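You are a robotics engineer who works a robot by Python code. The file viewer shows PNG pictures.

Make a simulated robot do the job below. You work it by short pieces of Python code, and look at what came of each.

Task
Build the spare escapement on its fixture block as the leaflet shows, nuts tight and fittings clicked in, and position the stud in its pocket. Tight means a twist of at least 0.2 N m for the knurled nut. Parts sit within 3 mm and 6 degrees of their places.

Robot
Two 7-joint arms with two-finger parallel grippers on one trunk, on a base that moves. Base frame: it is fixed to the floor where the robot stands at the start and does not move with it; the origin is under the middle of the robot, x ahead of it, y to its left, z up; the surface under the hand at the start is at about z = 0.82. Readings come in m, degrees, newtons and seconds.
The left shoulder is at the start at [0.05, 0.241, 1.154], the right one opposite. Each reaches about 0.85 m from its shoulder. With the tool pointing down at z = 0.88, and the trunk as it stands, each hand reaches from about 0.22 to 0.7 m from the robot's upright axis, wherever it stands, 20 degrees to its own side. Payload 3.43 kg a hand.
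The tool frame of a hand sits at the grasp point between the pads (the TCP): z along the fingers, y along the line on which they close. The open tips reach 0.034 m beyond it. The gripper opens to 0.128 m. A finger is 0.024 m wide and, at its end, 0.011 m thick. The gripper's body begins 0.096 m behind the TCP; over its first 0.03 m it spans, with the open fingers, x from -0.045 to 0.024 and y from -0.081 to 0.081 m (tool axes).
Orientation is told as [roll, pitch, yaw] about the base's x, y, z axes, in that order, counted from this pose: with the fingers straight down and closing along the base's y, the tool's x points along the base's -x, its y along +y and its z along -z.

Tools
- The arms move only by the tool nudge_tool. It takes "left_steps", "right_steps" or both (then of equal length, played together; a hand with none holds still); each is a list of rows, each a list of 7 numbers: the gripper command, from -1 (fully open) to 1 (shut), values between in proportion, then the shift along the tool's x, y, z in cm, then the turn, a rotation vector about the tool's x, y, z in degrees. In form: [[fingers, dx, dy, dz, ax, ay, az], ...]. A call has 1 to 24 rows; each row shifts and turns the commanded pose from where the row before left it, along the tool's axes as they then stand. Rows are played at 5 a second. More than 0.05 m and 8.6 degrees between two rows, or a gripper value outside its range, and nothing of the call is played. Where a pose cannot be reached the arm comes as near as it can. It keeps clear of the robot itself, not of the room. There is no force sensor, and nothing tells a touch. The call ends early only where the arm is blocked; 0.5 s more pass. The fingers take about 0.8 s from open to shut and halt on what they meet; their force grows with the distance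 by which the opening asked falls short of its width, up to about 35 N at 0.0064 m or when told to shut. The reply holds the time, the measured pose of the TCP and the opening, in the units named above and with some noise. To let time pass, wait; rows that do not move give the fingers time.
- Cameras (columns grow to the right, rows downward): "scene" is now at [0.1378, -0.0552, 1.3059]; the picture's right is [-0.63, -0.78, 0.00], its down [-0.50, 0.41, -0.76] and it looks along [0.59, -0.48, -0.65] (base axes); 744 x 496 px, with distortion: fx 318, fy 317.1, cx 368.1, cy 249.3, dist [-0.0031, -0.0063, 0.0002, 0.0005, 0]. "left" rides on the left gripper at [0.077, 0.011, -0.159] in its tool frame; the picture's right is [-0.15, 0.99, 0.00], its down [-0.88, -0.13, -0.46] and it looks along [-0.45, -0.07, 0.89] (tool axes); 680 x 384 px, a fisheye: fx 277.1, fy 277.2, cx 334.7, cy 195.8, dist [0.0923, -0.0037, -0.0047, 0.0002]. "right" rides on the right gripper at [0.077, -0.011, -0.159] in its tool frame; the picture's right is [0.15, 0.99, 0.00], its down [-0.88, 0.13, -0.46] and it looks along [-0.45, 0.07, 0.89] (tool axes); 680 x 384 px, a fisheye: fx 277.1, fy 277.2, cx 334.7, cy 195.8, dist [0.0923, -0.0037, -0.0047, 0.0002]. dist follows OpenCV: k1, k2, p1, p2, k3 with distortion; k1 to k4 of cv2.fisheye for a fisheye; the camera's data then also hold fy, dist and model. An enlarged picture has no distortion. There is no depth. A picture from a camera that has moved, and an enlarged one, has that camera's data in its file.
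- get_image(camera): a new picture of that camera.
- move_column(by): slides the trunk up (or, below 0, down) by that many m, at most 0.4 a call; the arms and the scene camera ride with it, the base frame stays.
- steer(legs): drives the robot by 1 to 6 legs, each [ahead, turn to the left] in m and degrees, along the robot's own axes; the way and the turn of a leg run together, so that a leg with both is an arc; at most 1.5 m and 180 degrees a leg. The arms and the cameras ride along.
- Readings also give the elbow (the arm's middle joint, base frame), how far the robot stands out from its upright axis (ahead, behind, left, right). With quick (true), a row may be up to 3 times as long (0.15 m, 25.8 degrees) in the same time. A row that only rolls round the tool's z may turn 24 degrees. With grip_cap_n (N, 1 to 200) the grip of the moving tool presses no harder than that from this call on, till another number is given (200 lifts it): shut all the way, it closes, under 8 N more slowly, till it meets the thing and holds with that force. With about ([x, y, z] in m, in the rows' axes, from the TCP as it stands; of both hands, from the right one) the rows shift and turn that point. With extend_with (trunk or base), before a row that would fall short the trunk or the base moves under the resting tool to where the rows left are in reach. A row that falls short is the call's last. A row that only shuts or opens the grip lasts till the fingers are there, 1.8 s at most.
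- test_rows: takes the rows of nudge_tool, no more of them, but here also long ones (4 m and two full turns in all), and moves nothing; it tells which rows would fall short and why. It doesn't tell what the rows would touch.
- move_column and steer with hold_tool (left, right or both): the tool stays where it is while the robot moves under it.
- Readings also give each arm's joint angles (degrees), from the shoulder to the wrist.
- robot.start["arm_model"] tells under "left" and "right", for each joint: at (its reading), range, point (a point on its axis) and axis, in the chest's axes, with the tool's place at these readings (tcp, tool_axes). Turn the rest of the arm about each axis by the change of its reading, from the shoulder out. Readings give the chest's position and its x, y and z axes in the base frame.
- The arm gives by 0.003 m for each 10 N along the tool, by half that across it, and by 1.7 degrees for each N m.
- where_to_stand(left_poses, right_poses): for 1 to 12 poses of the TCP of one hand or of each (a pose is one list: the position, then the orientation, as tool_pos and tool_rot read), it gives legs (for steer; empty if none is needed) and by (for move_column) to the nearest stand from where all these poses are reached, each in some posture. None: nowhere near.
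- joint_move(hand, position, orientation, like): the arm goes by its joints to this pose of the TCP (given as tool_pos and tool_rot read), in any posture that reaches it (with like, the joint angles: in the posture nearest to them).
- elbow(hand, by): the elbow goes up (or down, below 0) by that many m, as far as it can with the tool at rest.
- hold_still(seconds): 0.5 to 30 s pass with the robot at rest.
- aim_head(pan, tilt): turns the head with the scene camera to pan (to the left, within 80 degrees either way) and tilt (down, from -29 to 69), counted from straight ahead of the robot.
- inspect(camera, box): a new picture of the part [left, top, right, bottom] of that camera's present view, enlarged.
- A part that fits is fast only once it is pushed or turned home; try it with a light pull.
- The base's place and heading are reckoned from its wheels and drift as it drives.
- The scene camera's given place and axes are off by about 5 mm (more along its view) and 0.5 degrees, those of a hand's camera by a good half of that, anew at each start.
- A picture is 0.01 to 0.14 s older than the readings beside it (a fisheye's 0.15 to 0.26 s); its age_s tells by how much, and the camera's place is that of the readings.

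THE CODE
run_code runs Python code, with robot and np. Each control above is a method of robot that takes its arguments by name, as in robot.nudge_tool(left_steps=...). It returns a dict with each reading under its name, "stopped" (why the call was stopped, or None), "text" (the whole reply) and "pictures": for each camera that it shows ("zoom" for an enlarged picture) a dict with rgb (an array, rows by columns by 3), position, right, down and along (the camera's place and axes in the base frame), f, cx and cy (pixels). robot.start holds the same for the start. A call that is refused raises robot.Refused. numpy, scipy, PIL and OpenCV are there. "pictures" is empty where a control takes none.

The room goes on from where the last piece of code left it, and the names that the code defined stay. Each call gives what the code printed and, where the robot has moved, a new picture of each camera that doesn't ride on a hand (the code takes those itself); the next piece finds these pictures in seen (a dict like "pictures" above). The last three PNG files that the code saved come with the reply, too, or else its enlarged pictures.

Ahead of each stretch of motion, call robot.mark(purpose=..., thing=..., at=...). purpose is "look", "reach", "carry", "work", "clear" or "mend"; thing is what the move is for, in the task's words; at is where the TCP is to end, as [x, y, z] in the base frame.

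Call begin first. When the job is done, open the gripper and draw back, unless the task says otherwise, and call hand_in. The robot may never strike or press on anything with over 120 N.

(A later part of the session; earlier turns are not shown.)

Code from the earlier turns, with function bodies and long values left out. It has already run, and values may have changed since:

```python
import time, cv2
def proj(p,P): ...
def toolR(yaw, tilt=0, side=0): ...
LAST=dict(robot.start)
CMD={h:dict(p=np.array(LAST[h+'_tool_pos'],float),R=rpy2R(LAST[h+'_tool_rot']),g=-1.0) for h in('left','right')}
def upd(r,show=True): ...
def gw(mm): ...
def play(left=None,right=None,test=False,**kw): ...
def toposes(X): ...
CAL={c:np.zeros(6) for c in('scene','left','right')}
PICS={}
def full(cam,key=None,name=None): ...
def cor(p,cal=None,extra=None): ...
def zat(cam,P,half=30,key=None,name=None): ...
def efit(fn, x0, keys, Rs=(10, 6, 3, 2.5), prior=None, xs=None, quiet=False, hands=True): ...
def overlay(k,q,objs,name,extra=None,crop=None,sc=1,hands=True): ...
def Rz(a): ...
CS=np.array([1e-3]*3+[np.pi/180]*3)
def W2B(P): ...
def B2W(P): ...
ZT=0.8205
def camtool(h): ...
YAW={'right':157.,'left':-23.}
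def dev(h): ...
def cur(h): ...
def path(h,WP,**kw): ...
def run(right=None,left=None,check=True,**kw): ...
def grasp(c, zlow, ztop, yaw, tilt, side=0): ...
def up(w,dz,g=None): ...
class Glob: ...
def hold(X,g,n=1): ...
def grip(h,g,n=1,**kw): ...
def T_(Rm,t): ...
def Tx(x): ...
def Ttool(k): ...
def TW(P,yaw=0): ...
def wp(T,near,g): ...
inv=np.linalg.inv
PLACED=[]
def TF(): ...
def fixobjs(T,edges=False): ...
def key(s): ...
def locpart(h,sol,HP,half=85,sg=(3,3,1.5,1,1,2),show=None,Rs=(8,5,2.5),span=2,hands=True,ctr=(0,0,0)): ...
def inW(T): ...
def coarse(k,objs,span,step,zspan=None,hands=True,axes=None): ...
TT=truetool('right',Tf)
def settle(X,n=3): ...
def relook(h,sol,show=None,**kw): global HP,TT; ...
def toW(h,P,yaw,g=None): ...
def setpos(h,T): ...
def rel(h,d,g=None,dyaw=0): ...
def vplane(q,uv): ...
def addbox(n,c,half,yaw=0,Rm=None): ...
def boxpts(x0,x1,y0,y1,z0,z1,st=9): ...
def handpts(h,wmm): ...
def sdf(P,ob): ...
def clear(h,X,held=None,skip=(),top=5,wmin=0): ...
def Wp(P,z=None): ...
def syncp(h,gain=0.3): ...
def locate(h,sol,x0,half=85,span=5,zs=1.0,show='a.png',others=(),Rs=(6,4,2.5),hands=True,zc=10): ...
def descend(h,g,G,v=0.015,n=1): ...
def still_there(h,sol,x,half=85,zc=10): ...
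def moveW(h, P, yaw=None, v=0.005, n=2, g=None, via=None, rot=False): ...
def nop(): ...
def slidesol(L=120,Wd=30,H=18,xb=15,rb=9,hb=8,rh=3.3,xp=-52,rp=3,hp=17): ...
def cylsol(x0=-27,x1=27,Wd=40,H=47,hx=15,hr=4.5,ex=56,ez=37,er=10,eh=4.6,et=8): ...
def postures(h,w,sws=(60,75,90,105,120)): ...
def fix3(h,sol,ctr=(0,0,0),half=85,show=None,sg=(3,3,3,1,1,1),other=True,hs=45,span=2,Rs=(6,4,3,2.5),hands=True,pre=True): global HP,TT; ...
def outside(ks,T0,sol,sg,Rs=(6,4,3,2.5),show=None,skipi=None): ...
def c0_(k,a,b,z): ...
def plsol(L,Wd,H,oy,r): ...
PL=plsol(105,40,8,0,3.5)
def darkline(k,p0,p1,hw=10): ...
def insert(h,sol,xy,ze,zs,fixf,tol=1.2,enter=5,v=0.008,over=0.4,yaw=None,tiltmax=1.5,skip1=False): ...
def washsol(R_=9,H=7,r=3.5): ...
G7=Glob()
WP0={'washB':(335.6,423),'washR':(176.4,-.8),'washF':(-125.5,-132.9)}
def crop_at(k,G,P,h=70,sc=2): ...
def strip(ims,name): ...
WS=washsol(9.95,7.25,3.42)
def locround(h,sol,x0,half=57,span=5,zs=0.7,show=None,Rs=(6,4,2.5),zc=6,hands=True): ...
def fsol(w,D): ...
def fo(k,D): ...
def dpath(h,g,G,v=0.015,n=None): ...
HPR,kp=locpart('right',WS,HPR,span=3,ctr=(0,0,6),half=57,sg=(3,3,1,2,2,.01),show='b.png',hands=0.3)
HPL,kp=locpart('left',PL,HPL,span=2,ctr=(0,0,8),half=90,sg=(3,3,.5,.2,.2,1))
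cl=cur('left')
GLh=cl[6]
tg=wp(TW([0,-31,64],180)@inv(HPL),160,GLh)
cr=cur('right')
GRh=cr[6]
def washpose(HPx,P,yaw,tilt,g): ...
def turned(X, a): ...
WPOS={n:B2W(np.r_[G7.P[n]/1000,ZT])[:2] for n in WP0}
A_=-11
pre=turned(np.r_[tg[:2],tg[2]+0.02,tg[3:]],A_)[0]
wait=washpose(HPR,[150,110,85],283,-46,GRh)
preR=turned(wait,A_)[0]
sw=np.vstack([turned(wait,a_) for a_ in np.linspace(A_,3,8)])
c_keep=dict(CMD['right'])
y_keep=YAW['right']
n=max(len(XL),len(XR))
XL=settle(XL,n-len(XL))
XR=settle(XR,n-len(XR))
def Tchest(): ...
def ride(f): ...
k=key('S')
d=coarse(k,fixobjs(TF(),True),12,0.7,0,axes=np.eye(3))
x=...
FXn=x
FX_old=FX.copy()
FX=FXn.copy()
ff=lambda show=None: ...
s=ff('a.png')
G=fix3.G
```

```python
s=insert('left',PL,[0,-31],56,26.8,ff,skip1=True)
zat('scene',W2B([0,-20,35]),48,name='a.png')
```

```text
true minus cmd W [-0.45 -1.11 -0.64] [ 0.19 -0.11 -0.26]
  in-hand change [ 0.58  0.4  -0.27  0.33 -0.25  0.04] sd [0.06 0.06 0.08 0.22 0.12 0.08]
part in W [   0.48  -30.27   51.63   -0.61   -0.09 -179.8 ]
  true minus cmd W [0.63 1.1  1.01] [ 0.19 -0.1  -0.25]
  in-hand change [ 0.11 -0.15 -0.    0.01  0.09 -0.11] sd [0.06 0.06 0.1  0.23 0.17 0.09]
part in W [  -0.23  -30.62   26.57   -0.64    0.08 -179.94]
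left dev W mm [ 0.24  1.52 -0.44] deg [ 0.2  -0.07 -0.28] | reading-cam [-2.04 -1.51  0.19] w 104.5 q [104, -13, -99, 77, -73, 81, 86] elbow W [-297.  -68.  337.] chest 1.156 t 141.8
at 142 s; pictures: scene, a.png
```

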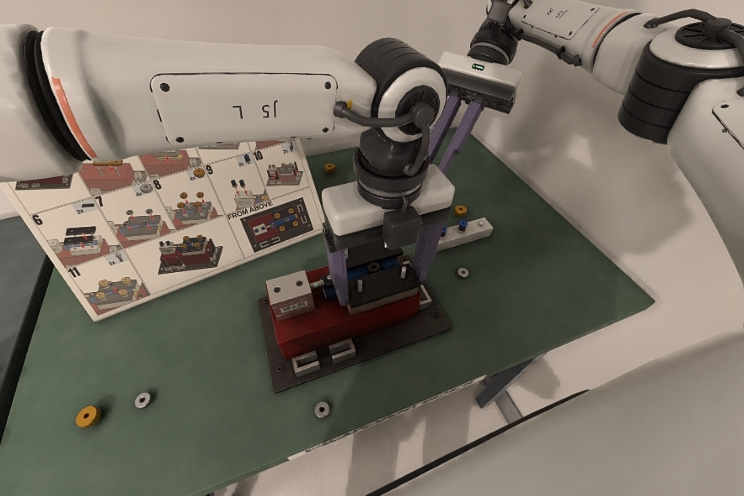

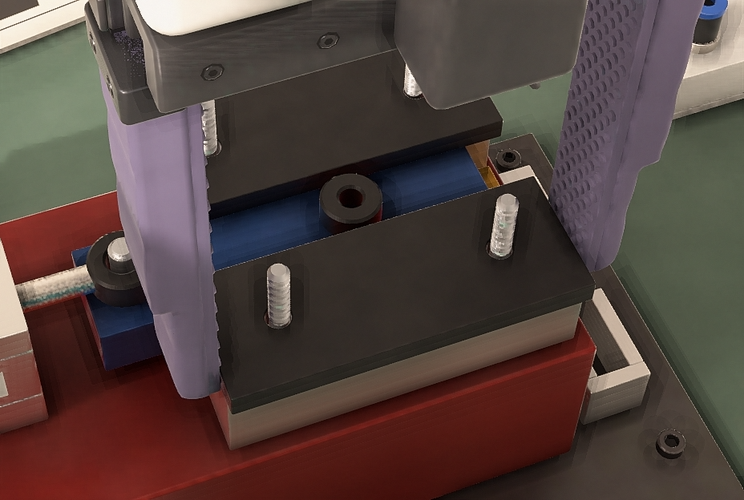

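```python
PLACED.append((inv(TF())@TW([-0.1,-30.7,26.7]),PL)); addbox('plate2',[0,-31,30.7],[52.5,20,4])
cl=cur('left'); G1=gw(116); G2=gw(36)
robot.mark(purpose='clear',thing='second cover plate',at=up(cl,0.05)[:3].tolist())
grip('left',G1,1)
xwF=np.r_[W2B([*WPOS['washF'],0])[:2]*1000,ZT*1000,0]
gF=grasp(xwF[:2]/1000,ZT+.0012,ZT+.0078,140,0)
XL=path('left',[up(cl,0.055,G1),np.r_[Wp([-110,-120],cl[2]+0.045),gF[3:],gw(50)],up(gF,0.07,G2),up(gF,0.025,G2)],v=0.035,w=8)
clear('left',XL,skip=('table',),top=5)
hovR=washpose(HPR,[32.5,31,62],283,-46,GRh)
XR=path('right',[up(hovR,0.02,GRh),hovR],v=0.025); XR=np.vstack([hold(cur('right'),GRh,5),XR]); clear('right',XR,wmin=20,top=4)
n=max(len(XL),len(XR))+3; XL=settle(XL,n-len(XL)); XR=settle(XR,n-len(XR))
robot.mark(purpose='carry',thing='washer (right hand), while the left hand reaches for the next washer',at=washpose(HPR,[32.5,31,34.7],283,-46,GRh)[:3].tolist())
run(left=XL,right=XR); dev('left'); dev('right')
HP=HPR
fw=lambda h,show=None,sg=(3,3,3,1.5,1.5,.01): fix3(h,WS,ctr=(0,0,4),half=57,hs=41,show=show,sg=sg,hands=0.5)
s=fw('right','a.png')
xwF=locround('left',WS,xwF,show='b.png')
```

```text
clearance: plate2 5@0, slideP 5@0, rail2 5@0, eyeP 9@0, pinP 15@1  rows 11
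  clearance: stud11 8@13, plate1 27@13, plate2 36@13, rail1 36@13  rows 13
left dev W mm [-1.37  1.78 -1.11] deg [-0.11 -0.15 -0.18] | reading-cam [-0.34  0.67  0.36] w 36.5 q [100, 7, -106, 120, -88, 72, 90] elbow W [-406.  -52.  317.] chest 1.157 t 145.9
right dev W mm [-0.49  5.44  1.05] deg [0.04 0.19 0.08] | reading-cam [-0.5  -1.06 -0.33] w 18.1 q [98, 50, -105, 80, -37, 87, -97] elbow W [ 322. -126.  294.] chest 1.157 t 145.9
Traceback (most recent call last):
  File "code92", line 15, in <lambda>
    fw=lambda h,show=None,sg=(3,3,3,1.5,1.5,.01): fix3(h,WS,ctr=(0,0,4),half=57,hs=41,show=show,sg=sg,hands=0.5)
                                                  ~~~~^^^^^^^^^^^^^^^^^^^^^^^^^^^^^^^^^^^^^^^^^^^^^^^^^^^^^^^^^^
  File "code65", line 13, in fix3
    ks+=[key('L'),key('L')]; zat(o_,c,57,ks[4]); zat(o_,W2B([-40,0,0]),85,ks[5])
                             ~~~^^^^^^^^^^^^^^^
  File "code22", line 33, in zat
    return zm(cam,[u-hx,v-half,u+hx,v+half],key,name)
  File "code43", line 16, in zm
    p=dict(robot.inspect(camera=cam,box=box)['pictures']['zoom'])
           ~~~~~~~~~~~~~^^^^^^^^^^^^^^^^^^^^
Refused: -210 is not a number from 0 to 384
at 146 s; pictures: scene, 638_zoom.png, 640_zoom.png, 641_zoom.png
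```

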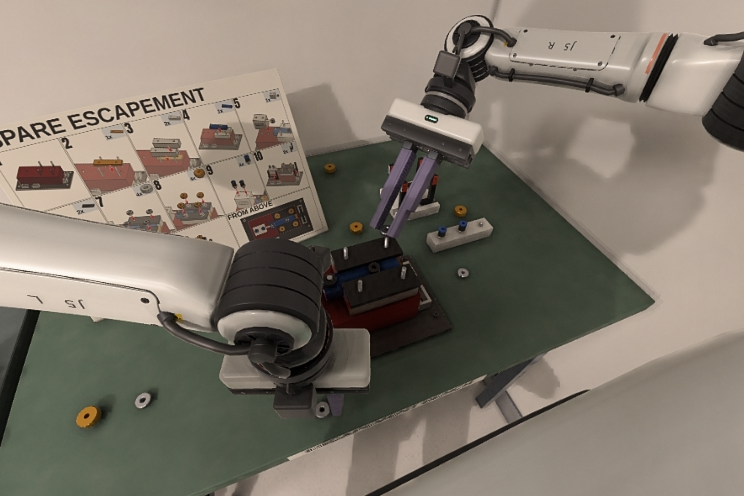

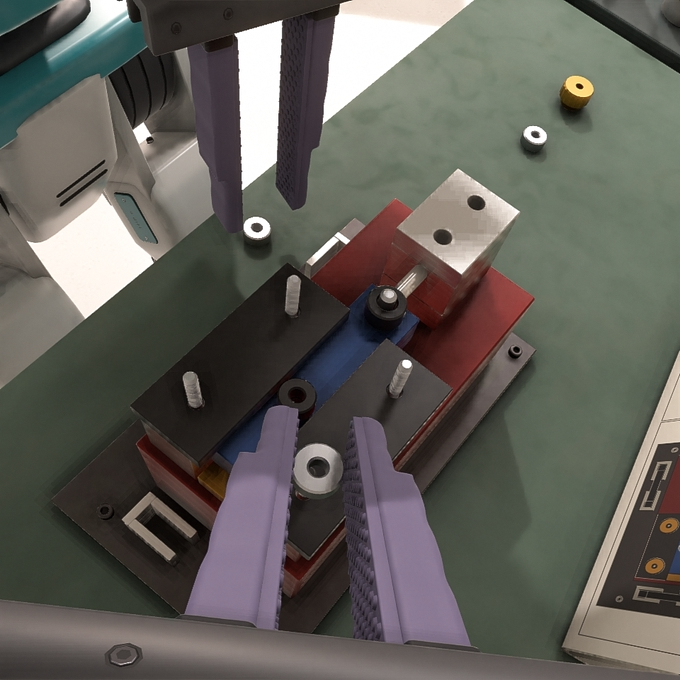

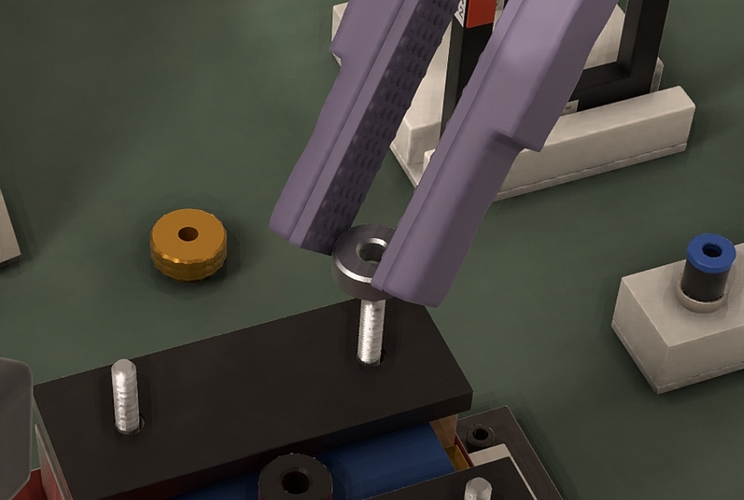

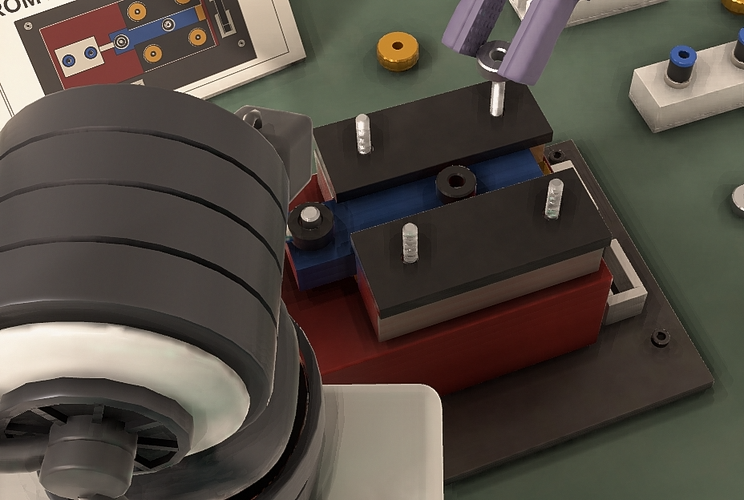

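```python
def gripsol(w,m=1.5):
    h=w*500; S_=[('box',-46,25,-67,67,-150,-95,''),('cyl',0,0,-260,-150,44,''),('cyl',0,0,-295,-185,58,'')]
    for sg in(1,-1):
        for z0,z1,th in((-100,-10,18),(-10,34+m,12)):
            y0,y1=sorted((sg*(h+.7-m),sg*(h+th+m))); S_.append(('box',-12-m,12+m,y0,y1,z0,z1,''))
    return S_
def sees(cam,P):
    u=proj(cor(full(cam)),P); return 40<u[0]<640 and 25<u[1]<270 and np.hypot(u[0]-335,u[1]-196)<320
def fw(h,show=None,sg=(3,3,3,1.5,1.5,.01),sol=None,ctr=(0,0,4),hands=0.5,span=2):
    o_='left' if h=='right' else 'right'; c=(Ttool(full(h))@HP)[:3,3]
    return fix3(h,sol or WS,ctr=ctr,half=57,hs=41,show=show,sg=sg,hands=hands,other=sees(o_,c) and sees(o_,W2B([-40,0,0])),span=span)
HP=HPR
s=fw('right','a.png')
xwF=locround('left',WS,xwF,show='b.png')
```

```text
in-hand change [ 0.1  -0.05 -0.66  0.21 -0.55  0.17] sd [0.14 0.16 0.25 1.03 0.92 0.01]
part in W [  32.89   34.21   62.06   -0.27   -0.56 -107.45]
  O164: 56/56 edges, median |e| 0.15 px, inl 0.96
  found [ 415.54 -349.15  819.35    0.  ] off [ 0.83 -0.89  0.01  0.  ]
at 146 s; pictures: a.png, b.png
```

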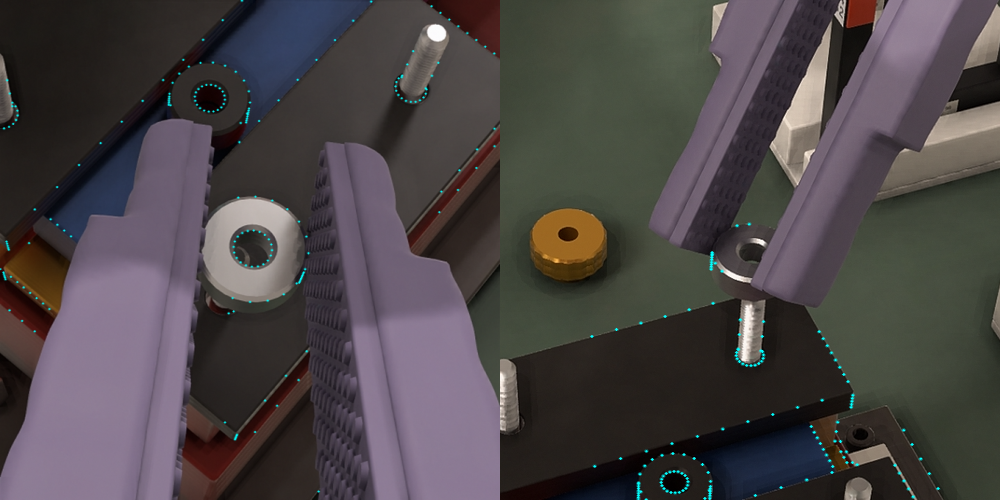

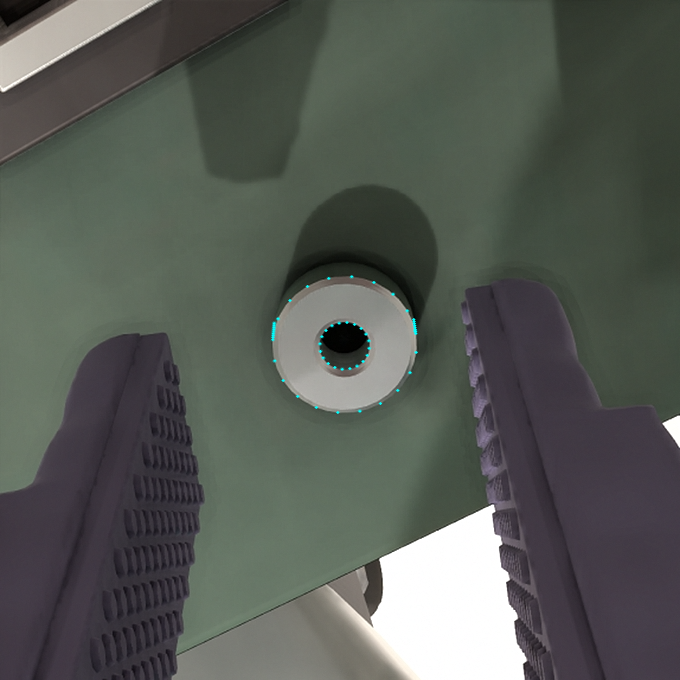

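```python
def insert(h,sol,xy,ze,zs,fixf,tol=1.2,enter=5,v=0.008,over=0.4,yaw=None,tiltmax=1.5,skip1=False):
    xy=np.array(xy,float); s=inW(TT@HP)
    if not skip1:
        moveW(h,[*(xy+np.clip(0.4*(s[:2]-xy),-.4,.4)),ze+2.5],yaw); s=fixf()
    if np.linalg.norm(s[:2]-xy)>tol+0.5 or s[2]<ze+0.3:
        moveW(h,[*xy,max(ze+2,s[2]-.5)],None,v=0.002); s=fixf()
        if np.linalg.norm(s[:2]-xy)>tol+0.5: raise RuntimeError('not aligned')
    t_=xy+0.25*(s[:2]-xy); s0=s
    moveW(h,[*t_,ze-enter],None,v=0.003,via=[[*t_,min(s[2],ze+1.5)]]); s=fixf()
    if s[2]>ze-enter+1.8 or np.abs(s[3:5]-s0[3:5]).max()>tiltmax: dev(h); raise RuntimeError('did not enter')
    if zs is None: return s
    t_=xy+0.5*(s[:2]-xy)
    moveW(h,[*t_,zs-over],None,v=v,via=[[*t_,zs+4]] if s[2]>zs+12 else None); s=fixf(); dev(h)
    return s
s=insert('right',WS,[32.5,31],56,34.9,lambda:fw('right'),over=0,tiltmax=4)
zat('scene',W2B([32.5,31,42]),41,name='a.png')
```

```text
true minus cmd W [0.36 3.09 0.79] [ 0.05  0.09 -0.09]
  in-hand change [ 0.48  0.75  1.21  0.69 -1.54  0.12] sd [0.15 0.17 0.28 1.12 1.08 0.01]
part in W [  33.75   29.69   59.52    0.4    -2.02 -107.32]
  true minus cmd W [ 0.36 -0.89 -0.15] [ 0.14  0.09 -0.07]
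  in-hand change [ 0.1   0.08 -0.47  0.48  0.12  0.15] sd [0.17 0.16 0.26 1.06 1.13 0.01]
part in W [  32.43   32.12   58.02    0.96   -1.99 -107.11]
  true minus cmd W [ 0.29  0.41 -0.55] [ 0.03  0.03 -0.01]
  in-hand change [-0.17 -0.23 -1.06 -0.03  0.08  0.17] sd [0.15 0.2  0.28 1.2  1.09 0.01]
part in W [  32.16   31.38   48.99    0.82   -2.   -106.98]
  true minus cmd W [-0.08 -0.06 -0.97] [-0.03  0.15 -0.05]
  in-hand change [-0.24 -0.14 -0.31 -0.09  0.12  0.14] sd [0.14 0.18 0.34 1.24 1.11 0.01]
part in W [  31.82   31.28   34.9     0.77   -1.79 -106.85]
right dev W mm [-0.68  1.75  0.39] deg [0.02 0.17 0.07] | reading-cam [-0.23 -0.15 -0.52] w 17.5 q [95, 50, -105, 81, -38, 84, -99] elbow W [ 326. -131.  281.] chest 1.157 t 150.1
at 150 s; pictures: scene, a.png
```

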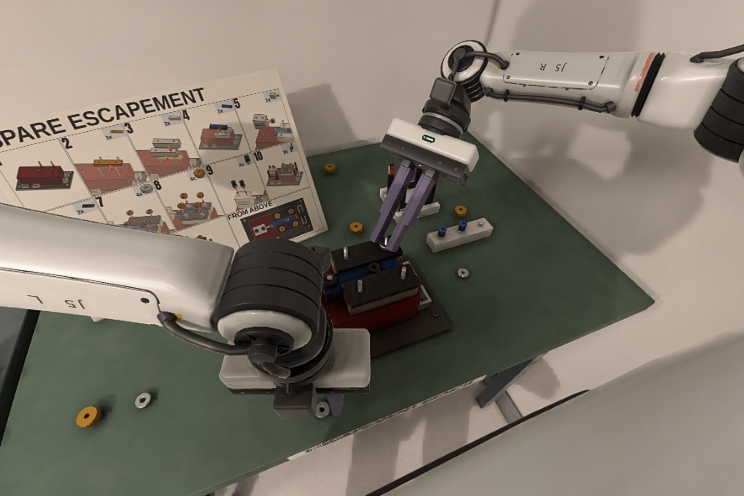

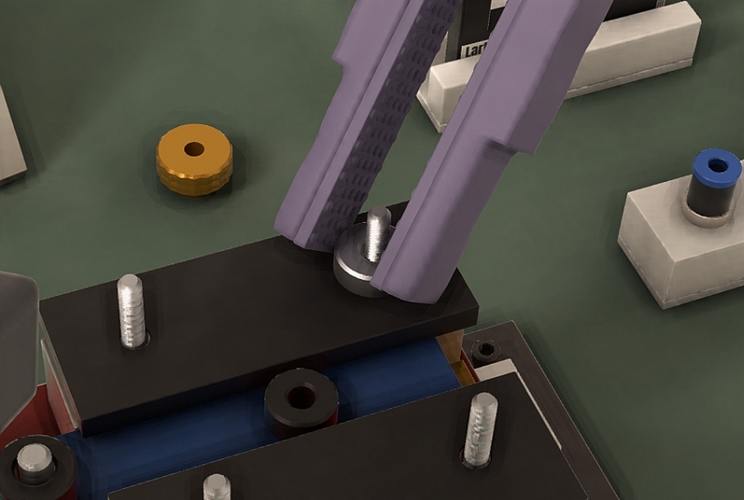

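```python
WSP=[('cyl',0,0,0,7.3,9.95,'tv')]
PLACED.append((inv(TF())@TW([32.3,31.1,34.7]),WSP)); addbox('wBR',[32.5,31,38.7],[10,10,4])
cr=cur('right'); G1=gw(30); G2=gw(36)
robot.mark(purpose='clear',thing='washer',at=up(cr,0.04)[:3].tolist())
grip('right',G1,1)
xwR=np.r_[W2B([*WPOS['washR'],0])[:2]*1000,ZT*1000,0]; gR=grasp(xwR[:2]/1000,ZT+.0012,ZT+.0078,165,0)
XR=path('right',[up(cr,0.045,G1),np.r_[Wp([130,10],cr[2]+0.045),215,-15,0,G2],up(gR,0.075,G2),up(gR,0.025,G2)],v=0.035,w=8)
clear('right',XR,skip=('table',),top=6)
gF=grasp(xwF[:2]/1000,xwF[2]/1000+.0013,xwF[2]/1000+.0078,140,0)
XL=dpath('left',gF,G2,n=5)
n=len(XR)+3; XL=settle(XL,n-len(XL)); XR=settle(XR,3)
robot.mark(purpose='reach',thing='washers',at=gR[:3].tolist())
run(left=XL,right=XR); dev('left'); dev('right')
def intool(h,x,z=4):
    p,Rm=camtool(h); v=(Rm.T@(x[:3]/1000+[0,0,z/1000]-p)*1000).round(1); print('  part in tool',v); return v
xwF=locround('left',WS,xwF,zs=1.5); intool('left',xwF)
xwR=locround('right',WS,xwR,show='a.png')
```

```text
clearance: plate1 1@0, wBR 1@0, rail1 10@0, slideP 10@0, stud11 11@0, plate2 17@0  rows 20
left dev W mm [ 0.44 -0.27 -0.25] deg [-0.16 -0.15 -0.08] | reading-cam [-1.18 -0.48  0.69] w 36.5 q [98, 6, -109, 118, -91, 70, 90] elbow W [-395.  -52.  305.] chest 1.157 t 155.6
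right dev W mm [-1.37  2.96 -0.07] deg [ 0.12 -0.12 -0.04] | reading-cam [0.36 0.26 1.42] w 35.6 q [113, 66, -125, 116, -88, 74, 43] elbow W [ 377. -204.  313.] chest 1.157 t 155.6
  O181: 55/56 edges, median |e| 0.13 px, inl 0.98
  found [ 415.47 -349.31  818.67    0.  ] off [-0.07 -0.16 -0.69  0.  ]
  part in tool [ 0.2 -0.5 31.7]
  O182: 55/56 edges, median |e| 0.11 px, inl 0.96
  found [ 435.88 -676.97  819.41    0.  ] off [1.75 1.46 0.06 0.  ]
at 156 s; pictures: scene, a.png
```

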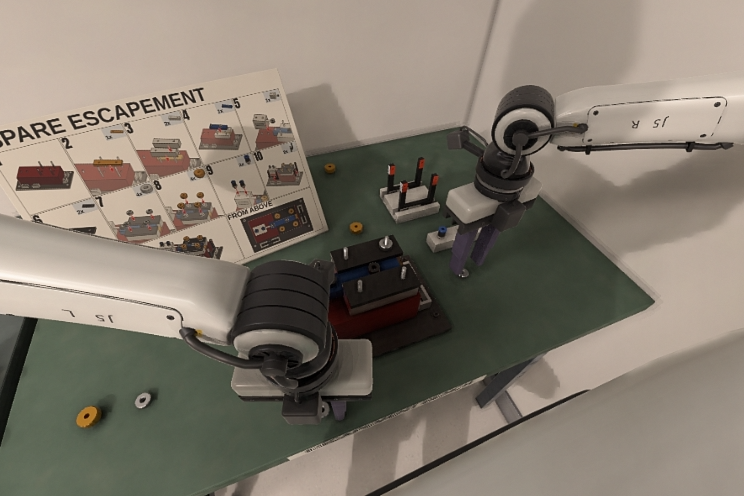

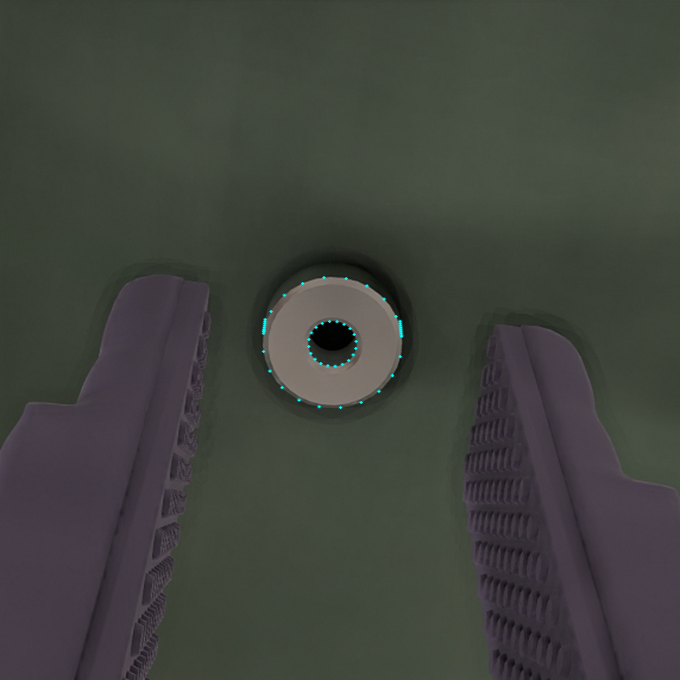

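```python
gR=grasp(xwR[:2]/1000,xwR[2]/1000+.0013,xwR[2]/1000+.0078,165,0)
XR=settle(dpath('right',gR,G2,n=4),3); run(left=hold(cur('left'),gw(10),len(XR)),right=XR,check=False)
xwR=locround('right',WS,xwR,zs=1.5); v_=intool('right',xwR); assert abs(v_[0])<4 and abs(v_[1])<4 and v_[2]<33.2
grip('right',gw(10),2); dev('left'); dev('right')
def inhand(h,sol,x,ctr=(0,0,6),show=None):
    H_=inv(Ttool(full(h)))@Tx(x); H_[1,3]=0
    H_,kp=locpart(h,sol,H_,span=1.5,ctr=ctr,half=57,sg=(2,2,.4,.3,.3,.01),hands=0.3,show=show); print('  in hand',(H_[:3,3]*1000).round(2)); return H_
HPL=inhand('left',WS,xwF); HPR=inhand('right',WS,xwR)
assert 0.016<LAST['left_grip_width']<0.021 and 0.016<LAST['right_grip_width']<0.021
cl=cur('left'); cr=cur('right'); GH=gw(10)
hov=washpose(HPL,[-32.5,31,62],130,0,GH)
XL=path('left',[up(cl,0.10,GH),washpose(HPL,[-100,-90,78],137,0,GH),up(hov,0.014,GH),hov],v=0.035,w=8)
clear('left',XL,held=(HPL,boxpts(-10,10,-10,10,0,8,5)),skip=('table',),wmin=20,top=5)
XR=path('right',[washpose(HPR,[175,-10,70],165,0,GH)],v=0.02)
n=max(len(XL),len(XR))+3; XL=settle(XL,n-len(XL)); XR=settle(XR,n-len(XR))
robot.mark(purpose='carry',thing='washer',at=washpose(HPL,[-32.5,31,34.7],130,0,GH)[:3].tolist())
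run(left=XL,right=XR); dev('left'); dev('right')
HP=HPL; s=fw('left','a.png')
```

```text
O183: 55/56 edges, median |e| 0.13 px, inl 0.98
  found [ 435.33 -676.8   819.61    0.  ] off [-0.54  0.18  0.2   0.  ]
  part in tool [ 0.9  0.4 30.1]
left dev W mm [ 0.45 -0.28 -0.24] deg [-0.16 -0.15 -0.08] | reading-cam [-1.2  -0.46  0.69] w 18.7 q [98, 6, -109, 118, -91, 70, 90] elbow W [-395.  -52.  305.] chest 1.157 t 158.1
right dev W mm [-0.2  -1.53 -0.99] deg [0.1  0.04 0.12] | reading-cam [0.35 0.33 1.48] w 17.8 q [109, 65, -126, 115, -91, 70, 44] elbow W [ 373. -200.  304.] chest 1.157 t 158.1
  P184: 45/46 edges, median |e| 0.17 px, inl 0.96
  part moved in hand by [ 0.12  0.23  0.06  0.03  0.02 -0.  ]
  in hand [ 0.17 -0.25 35.68]
  P185: 36/36 edges, median |e| 0.12 px, inl 0.92
  part moved in hand by [-0.15 -0.   -0.01 -0.01 -0.03 -0.  ]
  in hand [ 0.7   0.04 34.12]
  clearance: stud-11 6@11, stud-1-1 23@9, plate1 27@11, eyeP 30@11, bossP 31@11  rows 11
left dev W mm [ 1.87 -1.13 -1.38] deg [-0.01  0.12 -0.12] | reading-cam [-0.6  -0.5   1.59] w 18.7 q [104, -9, -95, 69, -75, 88, 46] elbow W [-315.  -65.  337.] chest 1.157 t 161.0
right dev W mm [-0.68 -1.32 -0.31] deg [ 0.16 -0.1  -0.04] | reading-cam [ 1.16  0.11 -0.82] w 17.8 q [123, 69, -114, 118, -77, 91, 43] elbow W [ 384. -227.  331.] chest 1.157 t 161.0
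  in-hand change [-0.17  0.23 -0.58  0.29  0.34  0.15] sd [0.12 0.14 0.12 0.95 0.84 0.01]
part in W [-30.32  28.43  61.74   0.39   0.09 100.34]
at 161 s; pictures: scene, a.png
```

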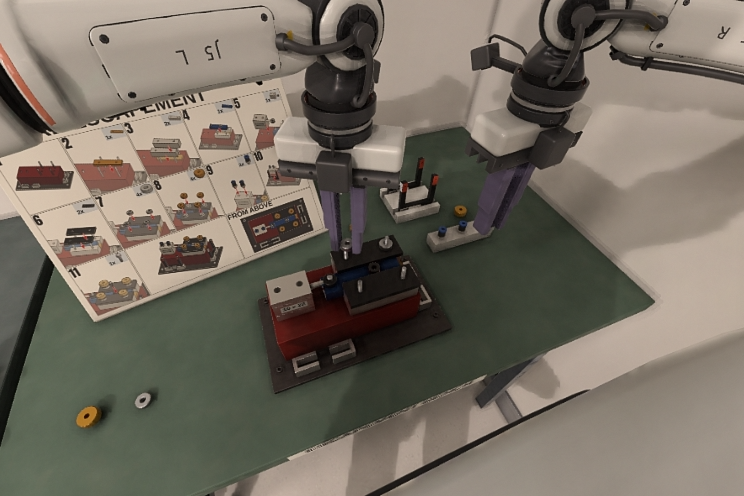

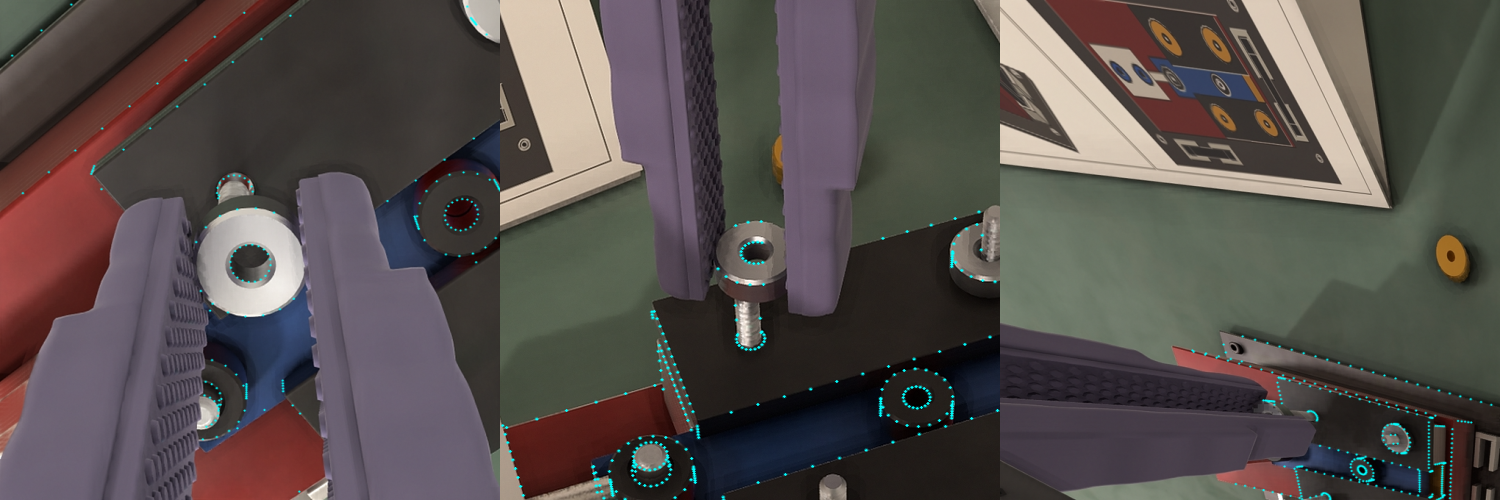

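```python
s=insert('left',WS,[-32.5,31],56,35.2,lambda:fw('left',sg=(3,3,3,.7,.7,.01)),over=0,tiltmax=4)
zat('scene',W2B([-32.5,31,42]),41,name='a.png')
```

```text
true minus cmd W [ 2.35 -2.37  0.32] [ 0.02 -0.03 -0.27]
  in-hand change [ 0.01 -0.01 -0.01  0.08 -0.04  0.15] sd [0.09 0.11 0.12 0.6  0.55 0.01]
part in W [-32.8   31.21  58.87   0.45   0.   100.48]
  true minus cmd W [-0.72  0.57  0.37] [ 0.07 -0.06 -0.27]
  in-hand change [-0.13  0.12 -0.45  0.15 -0.12  0.15] sd [0.09 0.11 0.11 0.61 0.56 0.01]
part in W [-33.22  31.19  50.78   0.68  -0.03 100.64]
  true minus cmd W [-0.51  0.35  0.22] [-0.04  0.   -0.26]
  in-hand change [-0.18 -0.23  0.01  0.06 -0.06  0.07] sd [0.1  0.13 0.15 0.63 0.58 0.01]
part in W [-32.62  31.64  35.74   0.71  -0.11 100.64]
left dev W mm [ 0.47  1.37 -1.58] deg [ 0.02  0.07 -0.26] | reading-cam [-1.48 -1.14  0.36] w 17.8 q [101, -9, -97, 69, -77, 86, 46] elbow W [-318.  -60.  323.] chest 1.157 t 164.3
at 164 s; pictures: scene, a.png
```

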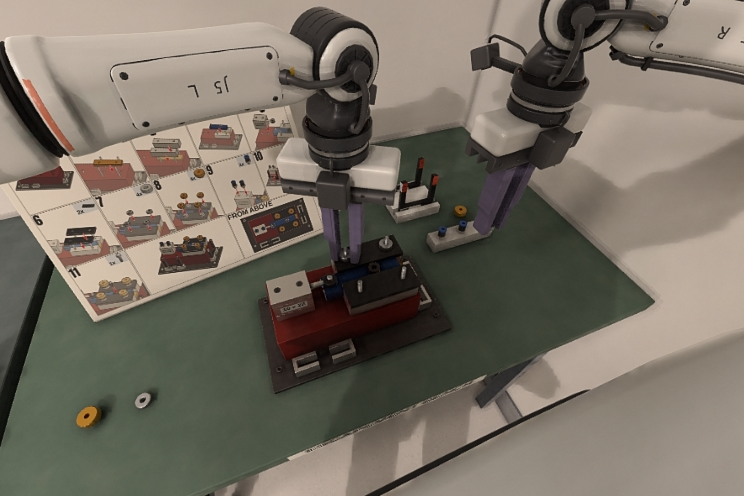

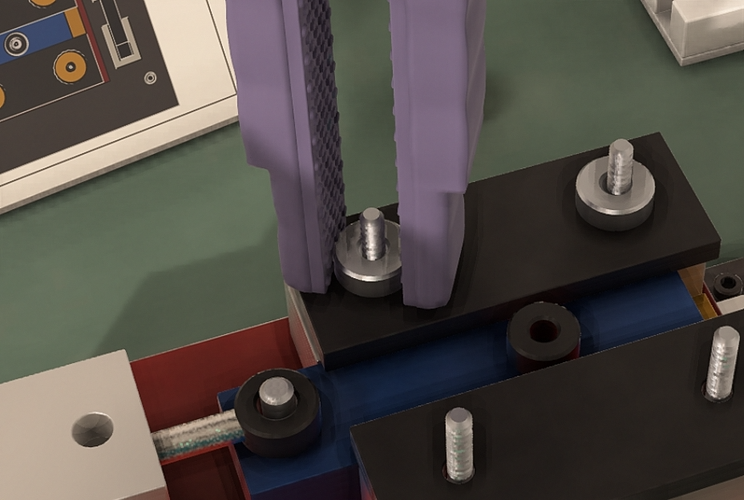

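```python
PLACED.append((inv(TF())@TW([-32.5,31.3,34.7]),WSP)); addbox('wBL',[-32.5,31,38.7],[10,10,4])
cl=cur('left'); G1=gw(30); G2=gw(36)
robot.mark(purpose='clear',thing='washer',at=up(cl,0.04)[:3].tolist())
grip('left',G1,1)
xwL=np.r_[W2B([*WPOS['washL'],0])[:2]*1000,ZT*1000,0]; gL=grasp(xwL[:2]/1000,ZT+.0012,ZT+.0078,130,0)
XL=path('left',[up(cl,0.05,G1),np.r_[Wp([-200,0],cl[2]+0.045),130,0,0,G2],np.r_[Wp([-345,-34],0.94),130,0,0,G2],up(gL,0.06,G2),up(gL,0.025,G2)],v=0.04,w=8)
clear('left',XL,skip=('table',),top=6)
hov=washpose(HPR,[32.5,-31,62],165,0,GH)
XR=path('right',[up(hov,0.012,GH),hov],v=0.025); XR=np.vstack([hold(cur('right'),GH,4),XR]); clear('right',XR,held=(HPR,boxpts(-10,10,-10,10,0,8,5)),wmin=20,top=4)
n=max(len(XL),len(XR))+3; XL=settle(XL,n-len(XL)); XR=settle(XR,n-len(XR))
robot.mark(purpose='carry',thing='washer (right hand), while the left hand reaches for the last washer',at=washpose(HPR,[32.5,-31,34.7],165,0,GH)[:3].tolist())
run(left=XL,right=XR); dev('left'); dev('right')
HP=HPR; fr=lambda show=None: fw('right',show,sg=(3,3,3,.7,.7,.01)); s=fr('a.png')
xwL=locround('left',WS,xwL)
```

```text
clearance: wBL 2@0, plate1 3@0, bossP 6@0, stud-11 11@0, rail1 12@0, slideP 12@0  rows 13
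  clearance: stud1-1 6@12, plate2 27@12, bossP 30@12, rail2 36@12  rows 12
left dev W mm [ 1.14  3.7  -0.93] deg [ 0.08  0.   -0.21] | reading-cam [-1.39 -1.34 -0.22] w 35.8 q [96, 53, -106, 122, -92, 79, 38] elbow W [-616. -166.  284.] chest 1.155 t 168.4
right dev W mm [-0.12 -1.18  0.14] deg [-0.13  0.3   0.03] | reading-cam [ 1.39 -0.37  0.52] w 17.8 q [121, 46, -112, 122, -71, 80, 66] elbow W [ 312. -140.  379.] chest 1.155 t 168.4
  in-hand change [ 0.29 -0.04  0.6   0.02 -0.13  0.1 ] sd [0.15 0.12 0.26 0.66 0.6  0.01]
part in W [ 33.41 -32.45  62.53   0.25  -0.04 110.24]
  O214: 56/56 edges, median |e| 0.18 px, inl 0.93
  found [ 586.24 -168.59  819.22    0.  ] off [ 0.73 -0.97 -0.13  0.  ]
at 168 s; pictures: scene, a.png
```

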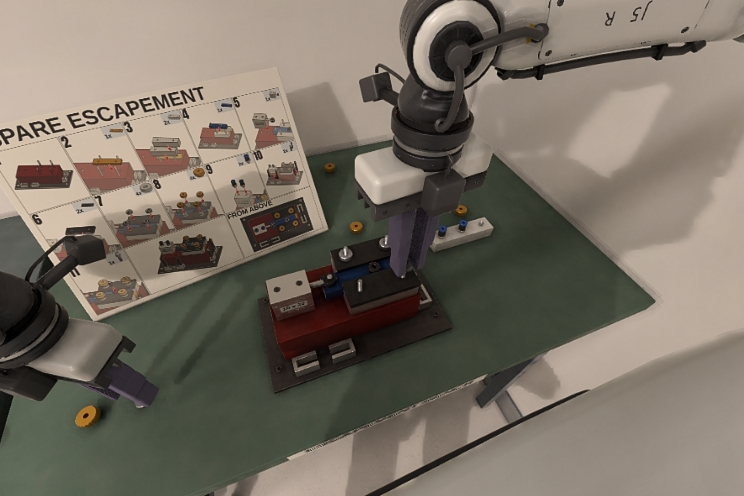

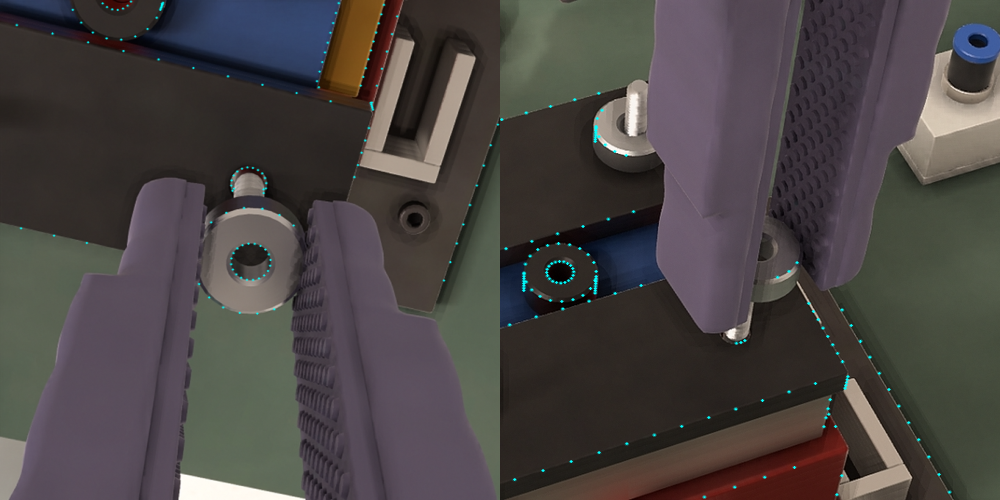

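```python
s=insert('right',WS,[32.5,-31],56,35.4,fr,over=0,tiltmax=4)
zat('right',W2B([32.5,-31,42]),57,name='a.png')
```

```text
true minus cmd W [ 1.09 -1.7  -0.06] [-0.06  0.2  -0.08]
  in-hand change [ 0.    0.26 -0.07  0.04 -0.07  0.12] sd [0.15 0.12 0.26 0.66 0.6  0.01]
part in W [ 32.64 -31.74  58.7    0.29  -0.1  110.37]
  true minus cmd W [-0.23 -0.31  0.27] [-0.06  0.19 -0.07]
  in-hand change [-0.08  0.03 -0.22  0.14  0.02  0.13] sd [0.16 0.12 0.28 0.67 0.6  0.01]
part in W [ 32.83 -31.08  51.25   0.45  -0.09 110.49]
  true minus cmd W [0.31 0.2  0.48] [-0.07  0.21 -0.07]
  in-hand change [-0.73 -0.16 -0.94  0.12  0.31  0.04] sd [0.15 0.12 0.26 0.66 0.61 0.01]
part in W [ 31.93 -31.08  35.02   0.45   0.03 110.53]
right dev W mm [-2.39  0.68  1.15] deg [ 0.03  0.22 -0.03] | reading-cam [ 0.64 -0.06 -0.29] w 17.8 q [118, 46, -114, 123, -75, 77, 68] elbow W [ 307. -135.  368.] chest 1.155 t 171.7
at 172 s; pictures: scene, a.png
```

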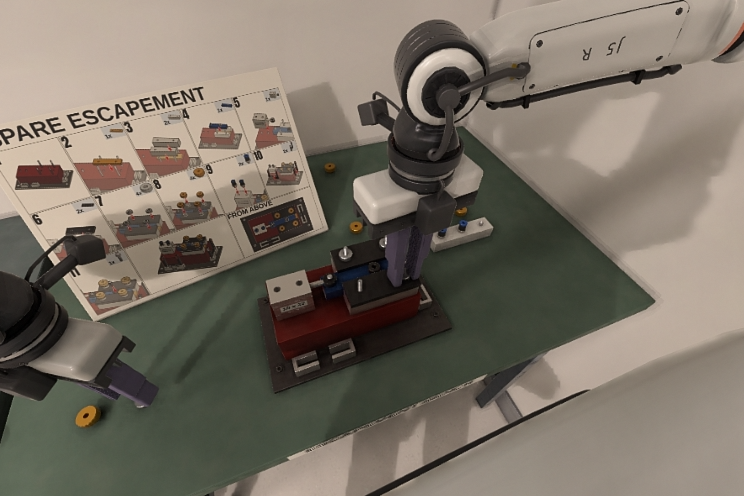

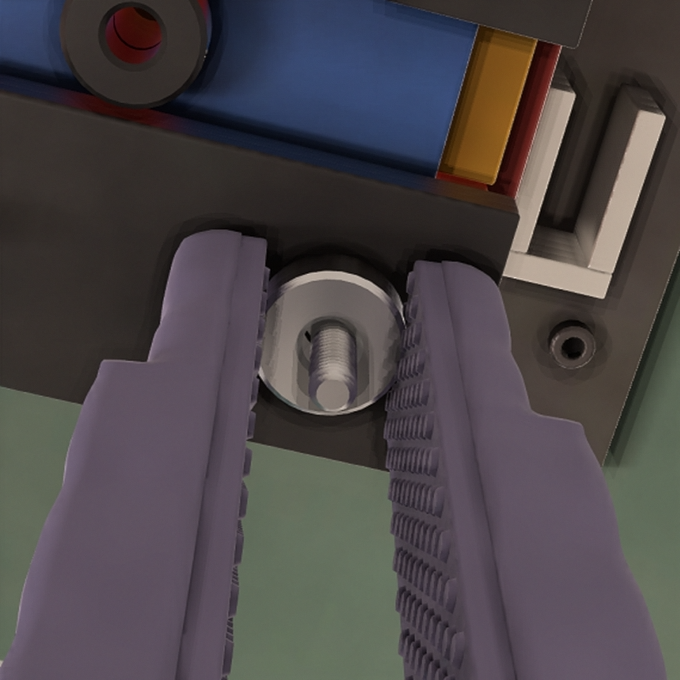

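```python
PLACED.append((inv(TF())@TW([32.3,-31,34.7]),WSP)); addbox('wFR',[32.5,-31,38.7],[10,10,4])
NP0={'nutB':(37.8,387.1),'nutM':(29.9,170.4),'nutL':(-422.6,-30.2),'nutR':(256.9,141.6)}
ims=[]
for n in('nutB','nutM','nutL'):
    p=zat('scene',W2B([*NP0[n],-60]),41,'S'+n); u=proj(cor(p),W2B([*NP0[n],-60])).astype(int); h_=50 if n!='nutL' else 100
    ims.append(cv2.resize(p['rgb'][max(0,u[1]-h_):u[1]+h_,max(0,u[0]-h_):u[0]+h_],(400,400),interpolation=cv2.INTER_CUBIC))
p=zat('left',W2B([*NP0['nutL'],-60]),57,'LnutL'); u=proj(cor(p),W2B([*NP0['nutL'],-60])).astype(int); ims.append(cv2.resize(p['rgb'][u[1]-130:u[1]+130,u[0]-130:u[0]+130],(400,400),interpolation=cv2.INTER_CUBIC))
strip(ims,'a.png')
zat('scene',W2B([-235,215,45]),41,name='b.png')
```

```text
at 172 s; pictures: a.png, b.png
```

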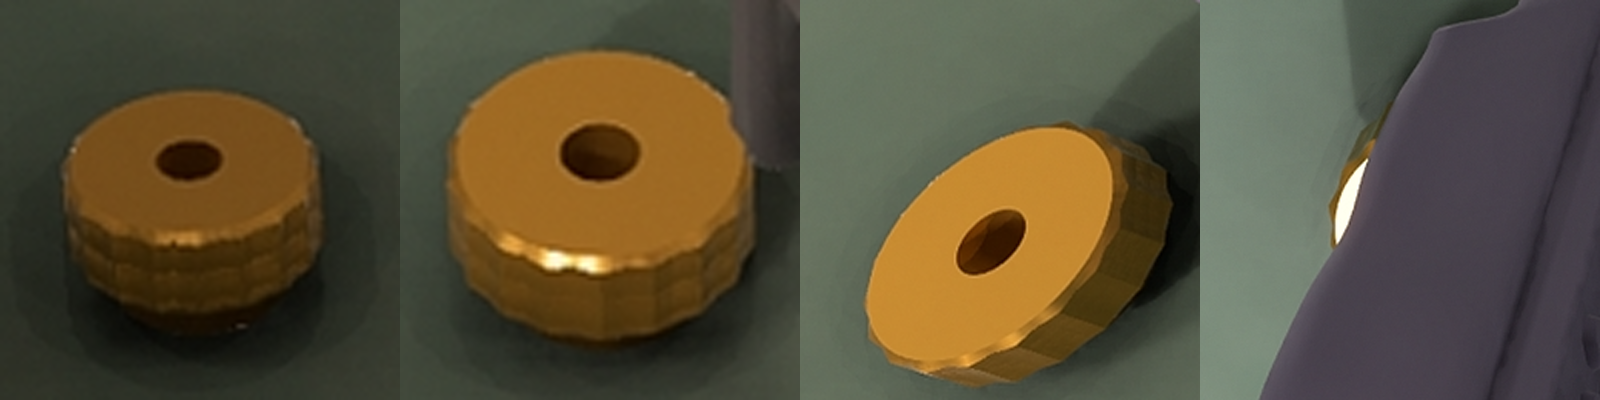

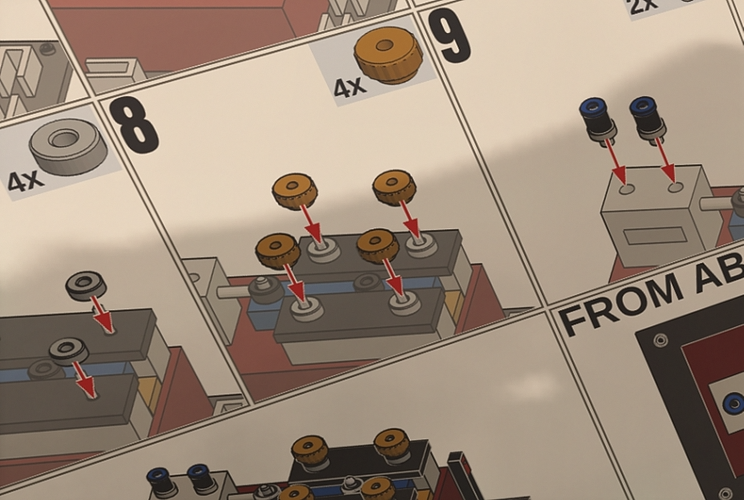

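```python
cr=cur('right'); G1=gw(30); GN=gw(42); G2=gw(36)
robot.mark(purpose='clear',thing='washer',at=up(cr,0.04)[:3].tolist())
grip('right',G1,1)
xn=np.r_[W2B([*NP0['nutM'],0])[:2]*1000,ZT*1000,0]; gN=grasp(xn[:2]/1000,ZT+.005,ZT+.017,245,0)
XR=path('right',[up(cr,0.05,G1),np.r_[Wp([35,150],cr[2]+0.045),235,0,0,GN],up(gN,0.07,GN),up(gN,0.03,GN)],v=0.035,w=8)
clear('right',XR,skip=('table',),top=9)
gL=grasp(xwL[:2]/1000,xwL[2]/1000+.0013,xwL[2]/1000+.0078,130,0)
XL=dpath('left',gL,G2,n=5)
n=len(XR)+3; XL=settle(XL,n-len(XL)); XR=settle(XR,3)
robot.mark(purpose='reach',thing='last washer (left hand) and knurled nut (right hand)',at=gL[:3].tolist())
run(left=XL,right=XR); dev('left'); dev('right')
xwL=locround('left',WS,xwL,zs=1.5); v_=intool('left',xwL); assert abs(v_[0])<4 and abs(v_[1])<4 and v_[2]<33.2
def nutsol(rt=12.3,H=17,rh=3.2,ro=13,hh=6,rb=9): return [('circ',0,0,H,rt),('circ',0,0,H,rh),('cyl',0,0,hh,H-.7,ro,'v'),('cyl',0,0,0,hh,rb,'b')]
zat('right',(xn[:3]+[0,0,10])/1000,57,'RnutM'); zat('scene',(xn[:3]+[0,0,10])/1000,41,'SnutM2')
G8=Glob()
for c_ in CAL: G8.add(c_,CAL[c_]/CS,.005)
G8.add('D',[12.3,17,3.2,13,6,9],[1,3,1,1,.5,2])
VW={'nutM':['SnutM','RnutM','SnutM2'],'nutB':['SnutB'],'nutL':['SnutL']}
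for n,ks in VW.items():
    G8.add(n,W2B([*NP0[n],0])[:2]*1000); G8.see(ks,lambda P,n=n:(np.eye(3),np.r_[P[n]/1000,ZT],nutsol(*P['D'])))
for k in G8.views:
    c_=PICS[k]['cam']; n='v%s%.1f'%(c_,PICS[k]['t'])
    if n not in G8.P: G8.add(n,np.zeros(6),[.3]*3+[.03]*3 if c_=='scene' else [1.]*3+[.06]*3,0)
G8.solve(Rs=(16,12,10,8,6,4,3,2.5)); G8.show('D')
for n in VW: print(n,B2W(np.r_[G8.P[n]/1000,ZT]))
strip([crop_at(k,G8,np.r_[G8.P[n]/1000,ZT+.011],h=h_,sc=sc) for k,n,h_,sc in(('RnutM','nutM',110,2),('SnutM','nutM',55,4),('SnutB','nutB',55,4))],'a.png')
```

```text
clearance: plate2 1@0, wFR 4@0, rail2 9@0, slideP 11@0, stud1-1 12@1, bossP 13@0, stud11 27@6, strip 27@0, plate1 29@0  rows 15
left dev W mm [ 0.24 -2.28  1.89] deg [ 0.03 -0.15 -0.18] | reading-cam [-2.5  -0.2   0.49] w 35.8 q [93, 53, -107, 122, -96, 77, 38] elbow W [-617. -164.  273.] chest 1.157 t 176.2
right dev W mm [-1.35  0.76 -1.08] deg [-0.05  0.02 -0.16] | reading-cam [ 0.23 -1.1   1.13] w 41.5 q [96, 26, -107, 69, -80, 79, -42] elbow W [214. -60. 291.] chest 1.157 t 176.2
  O227: 55/56 edges, median |e| 0.16 px, inl 1.00
  found [ 584.3  -169.53  819.65    0.  ] off [-1.94 -0.94  0.43  0.  ]
  part in tool [ 1.3  0.7 32.8]
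SnutM:40/0.41 RnutM:55/0.30 SnutM2:15/0.30 SnutB:62/0.59 SnutL:11/0.80
D [12.89, 12.41, 3.37, 12.94, 6.0, 11.47] sd [0.09, 0.57, 0.05, 0.08, 0.5, 0.3]
nutM [ 30.7341 173.2931 -69.4656]
nutB [ 37.2308 389.631  -69.4656]
nutL [-428.4388  -31.2978  -69.4656]
at 176 s; pictures: scene, a.png
```

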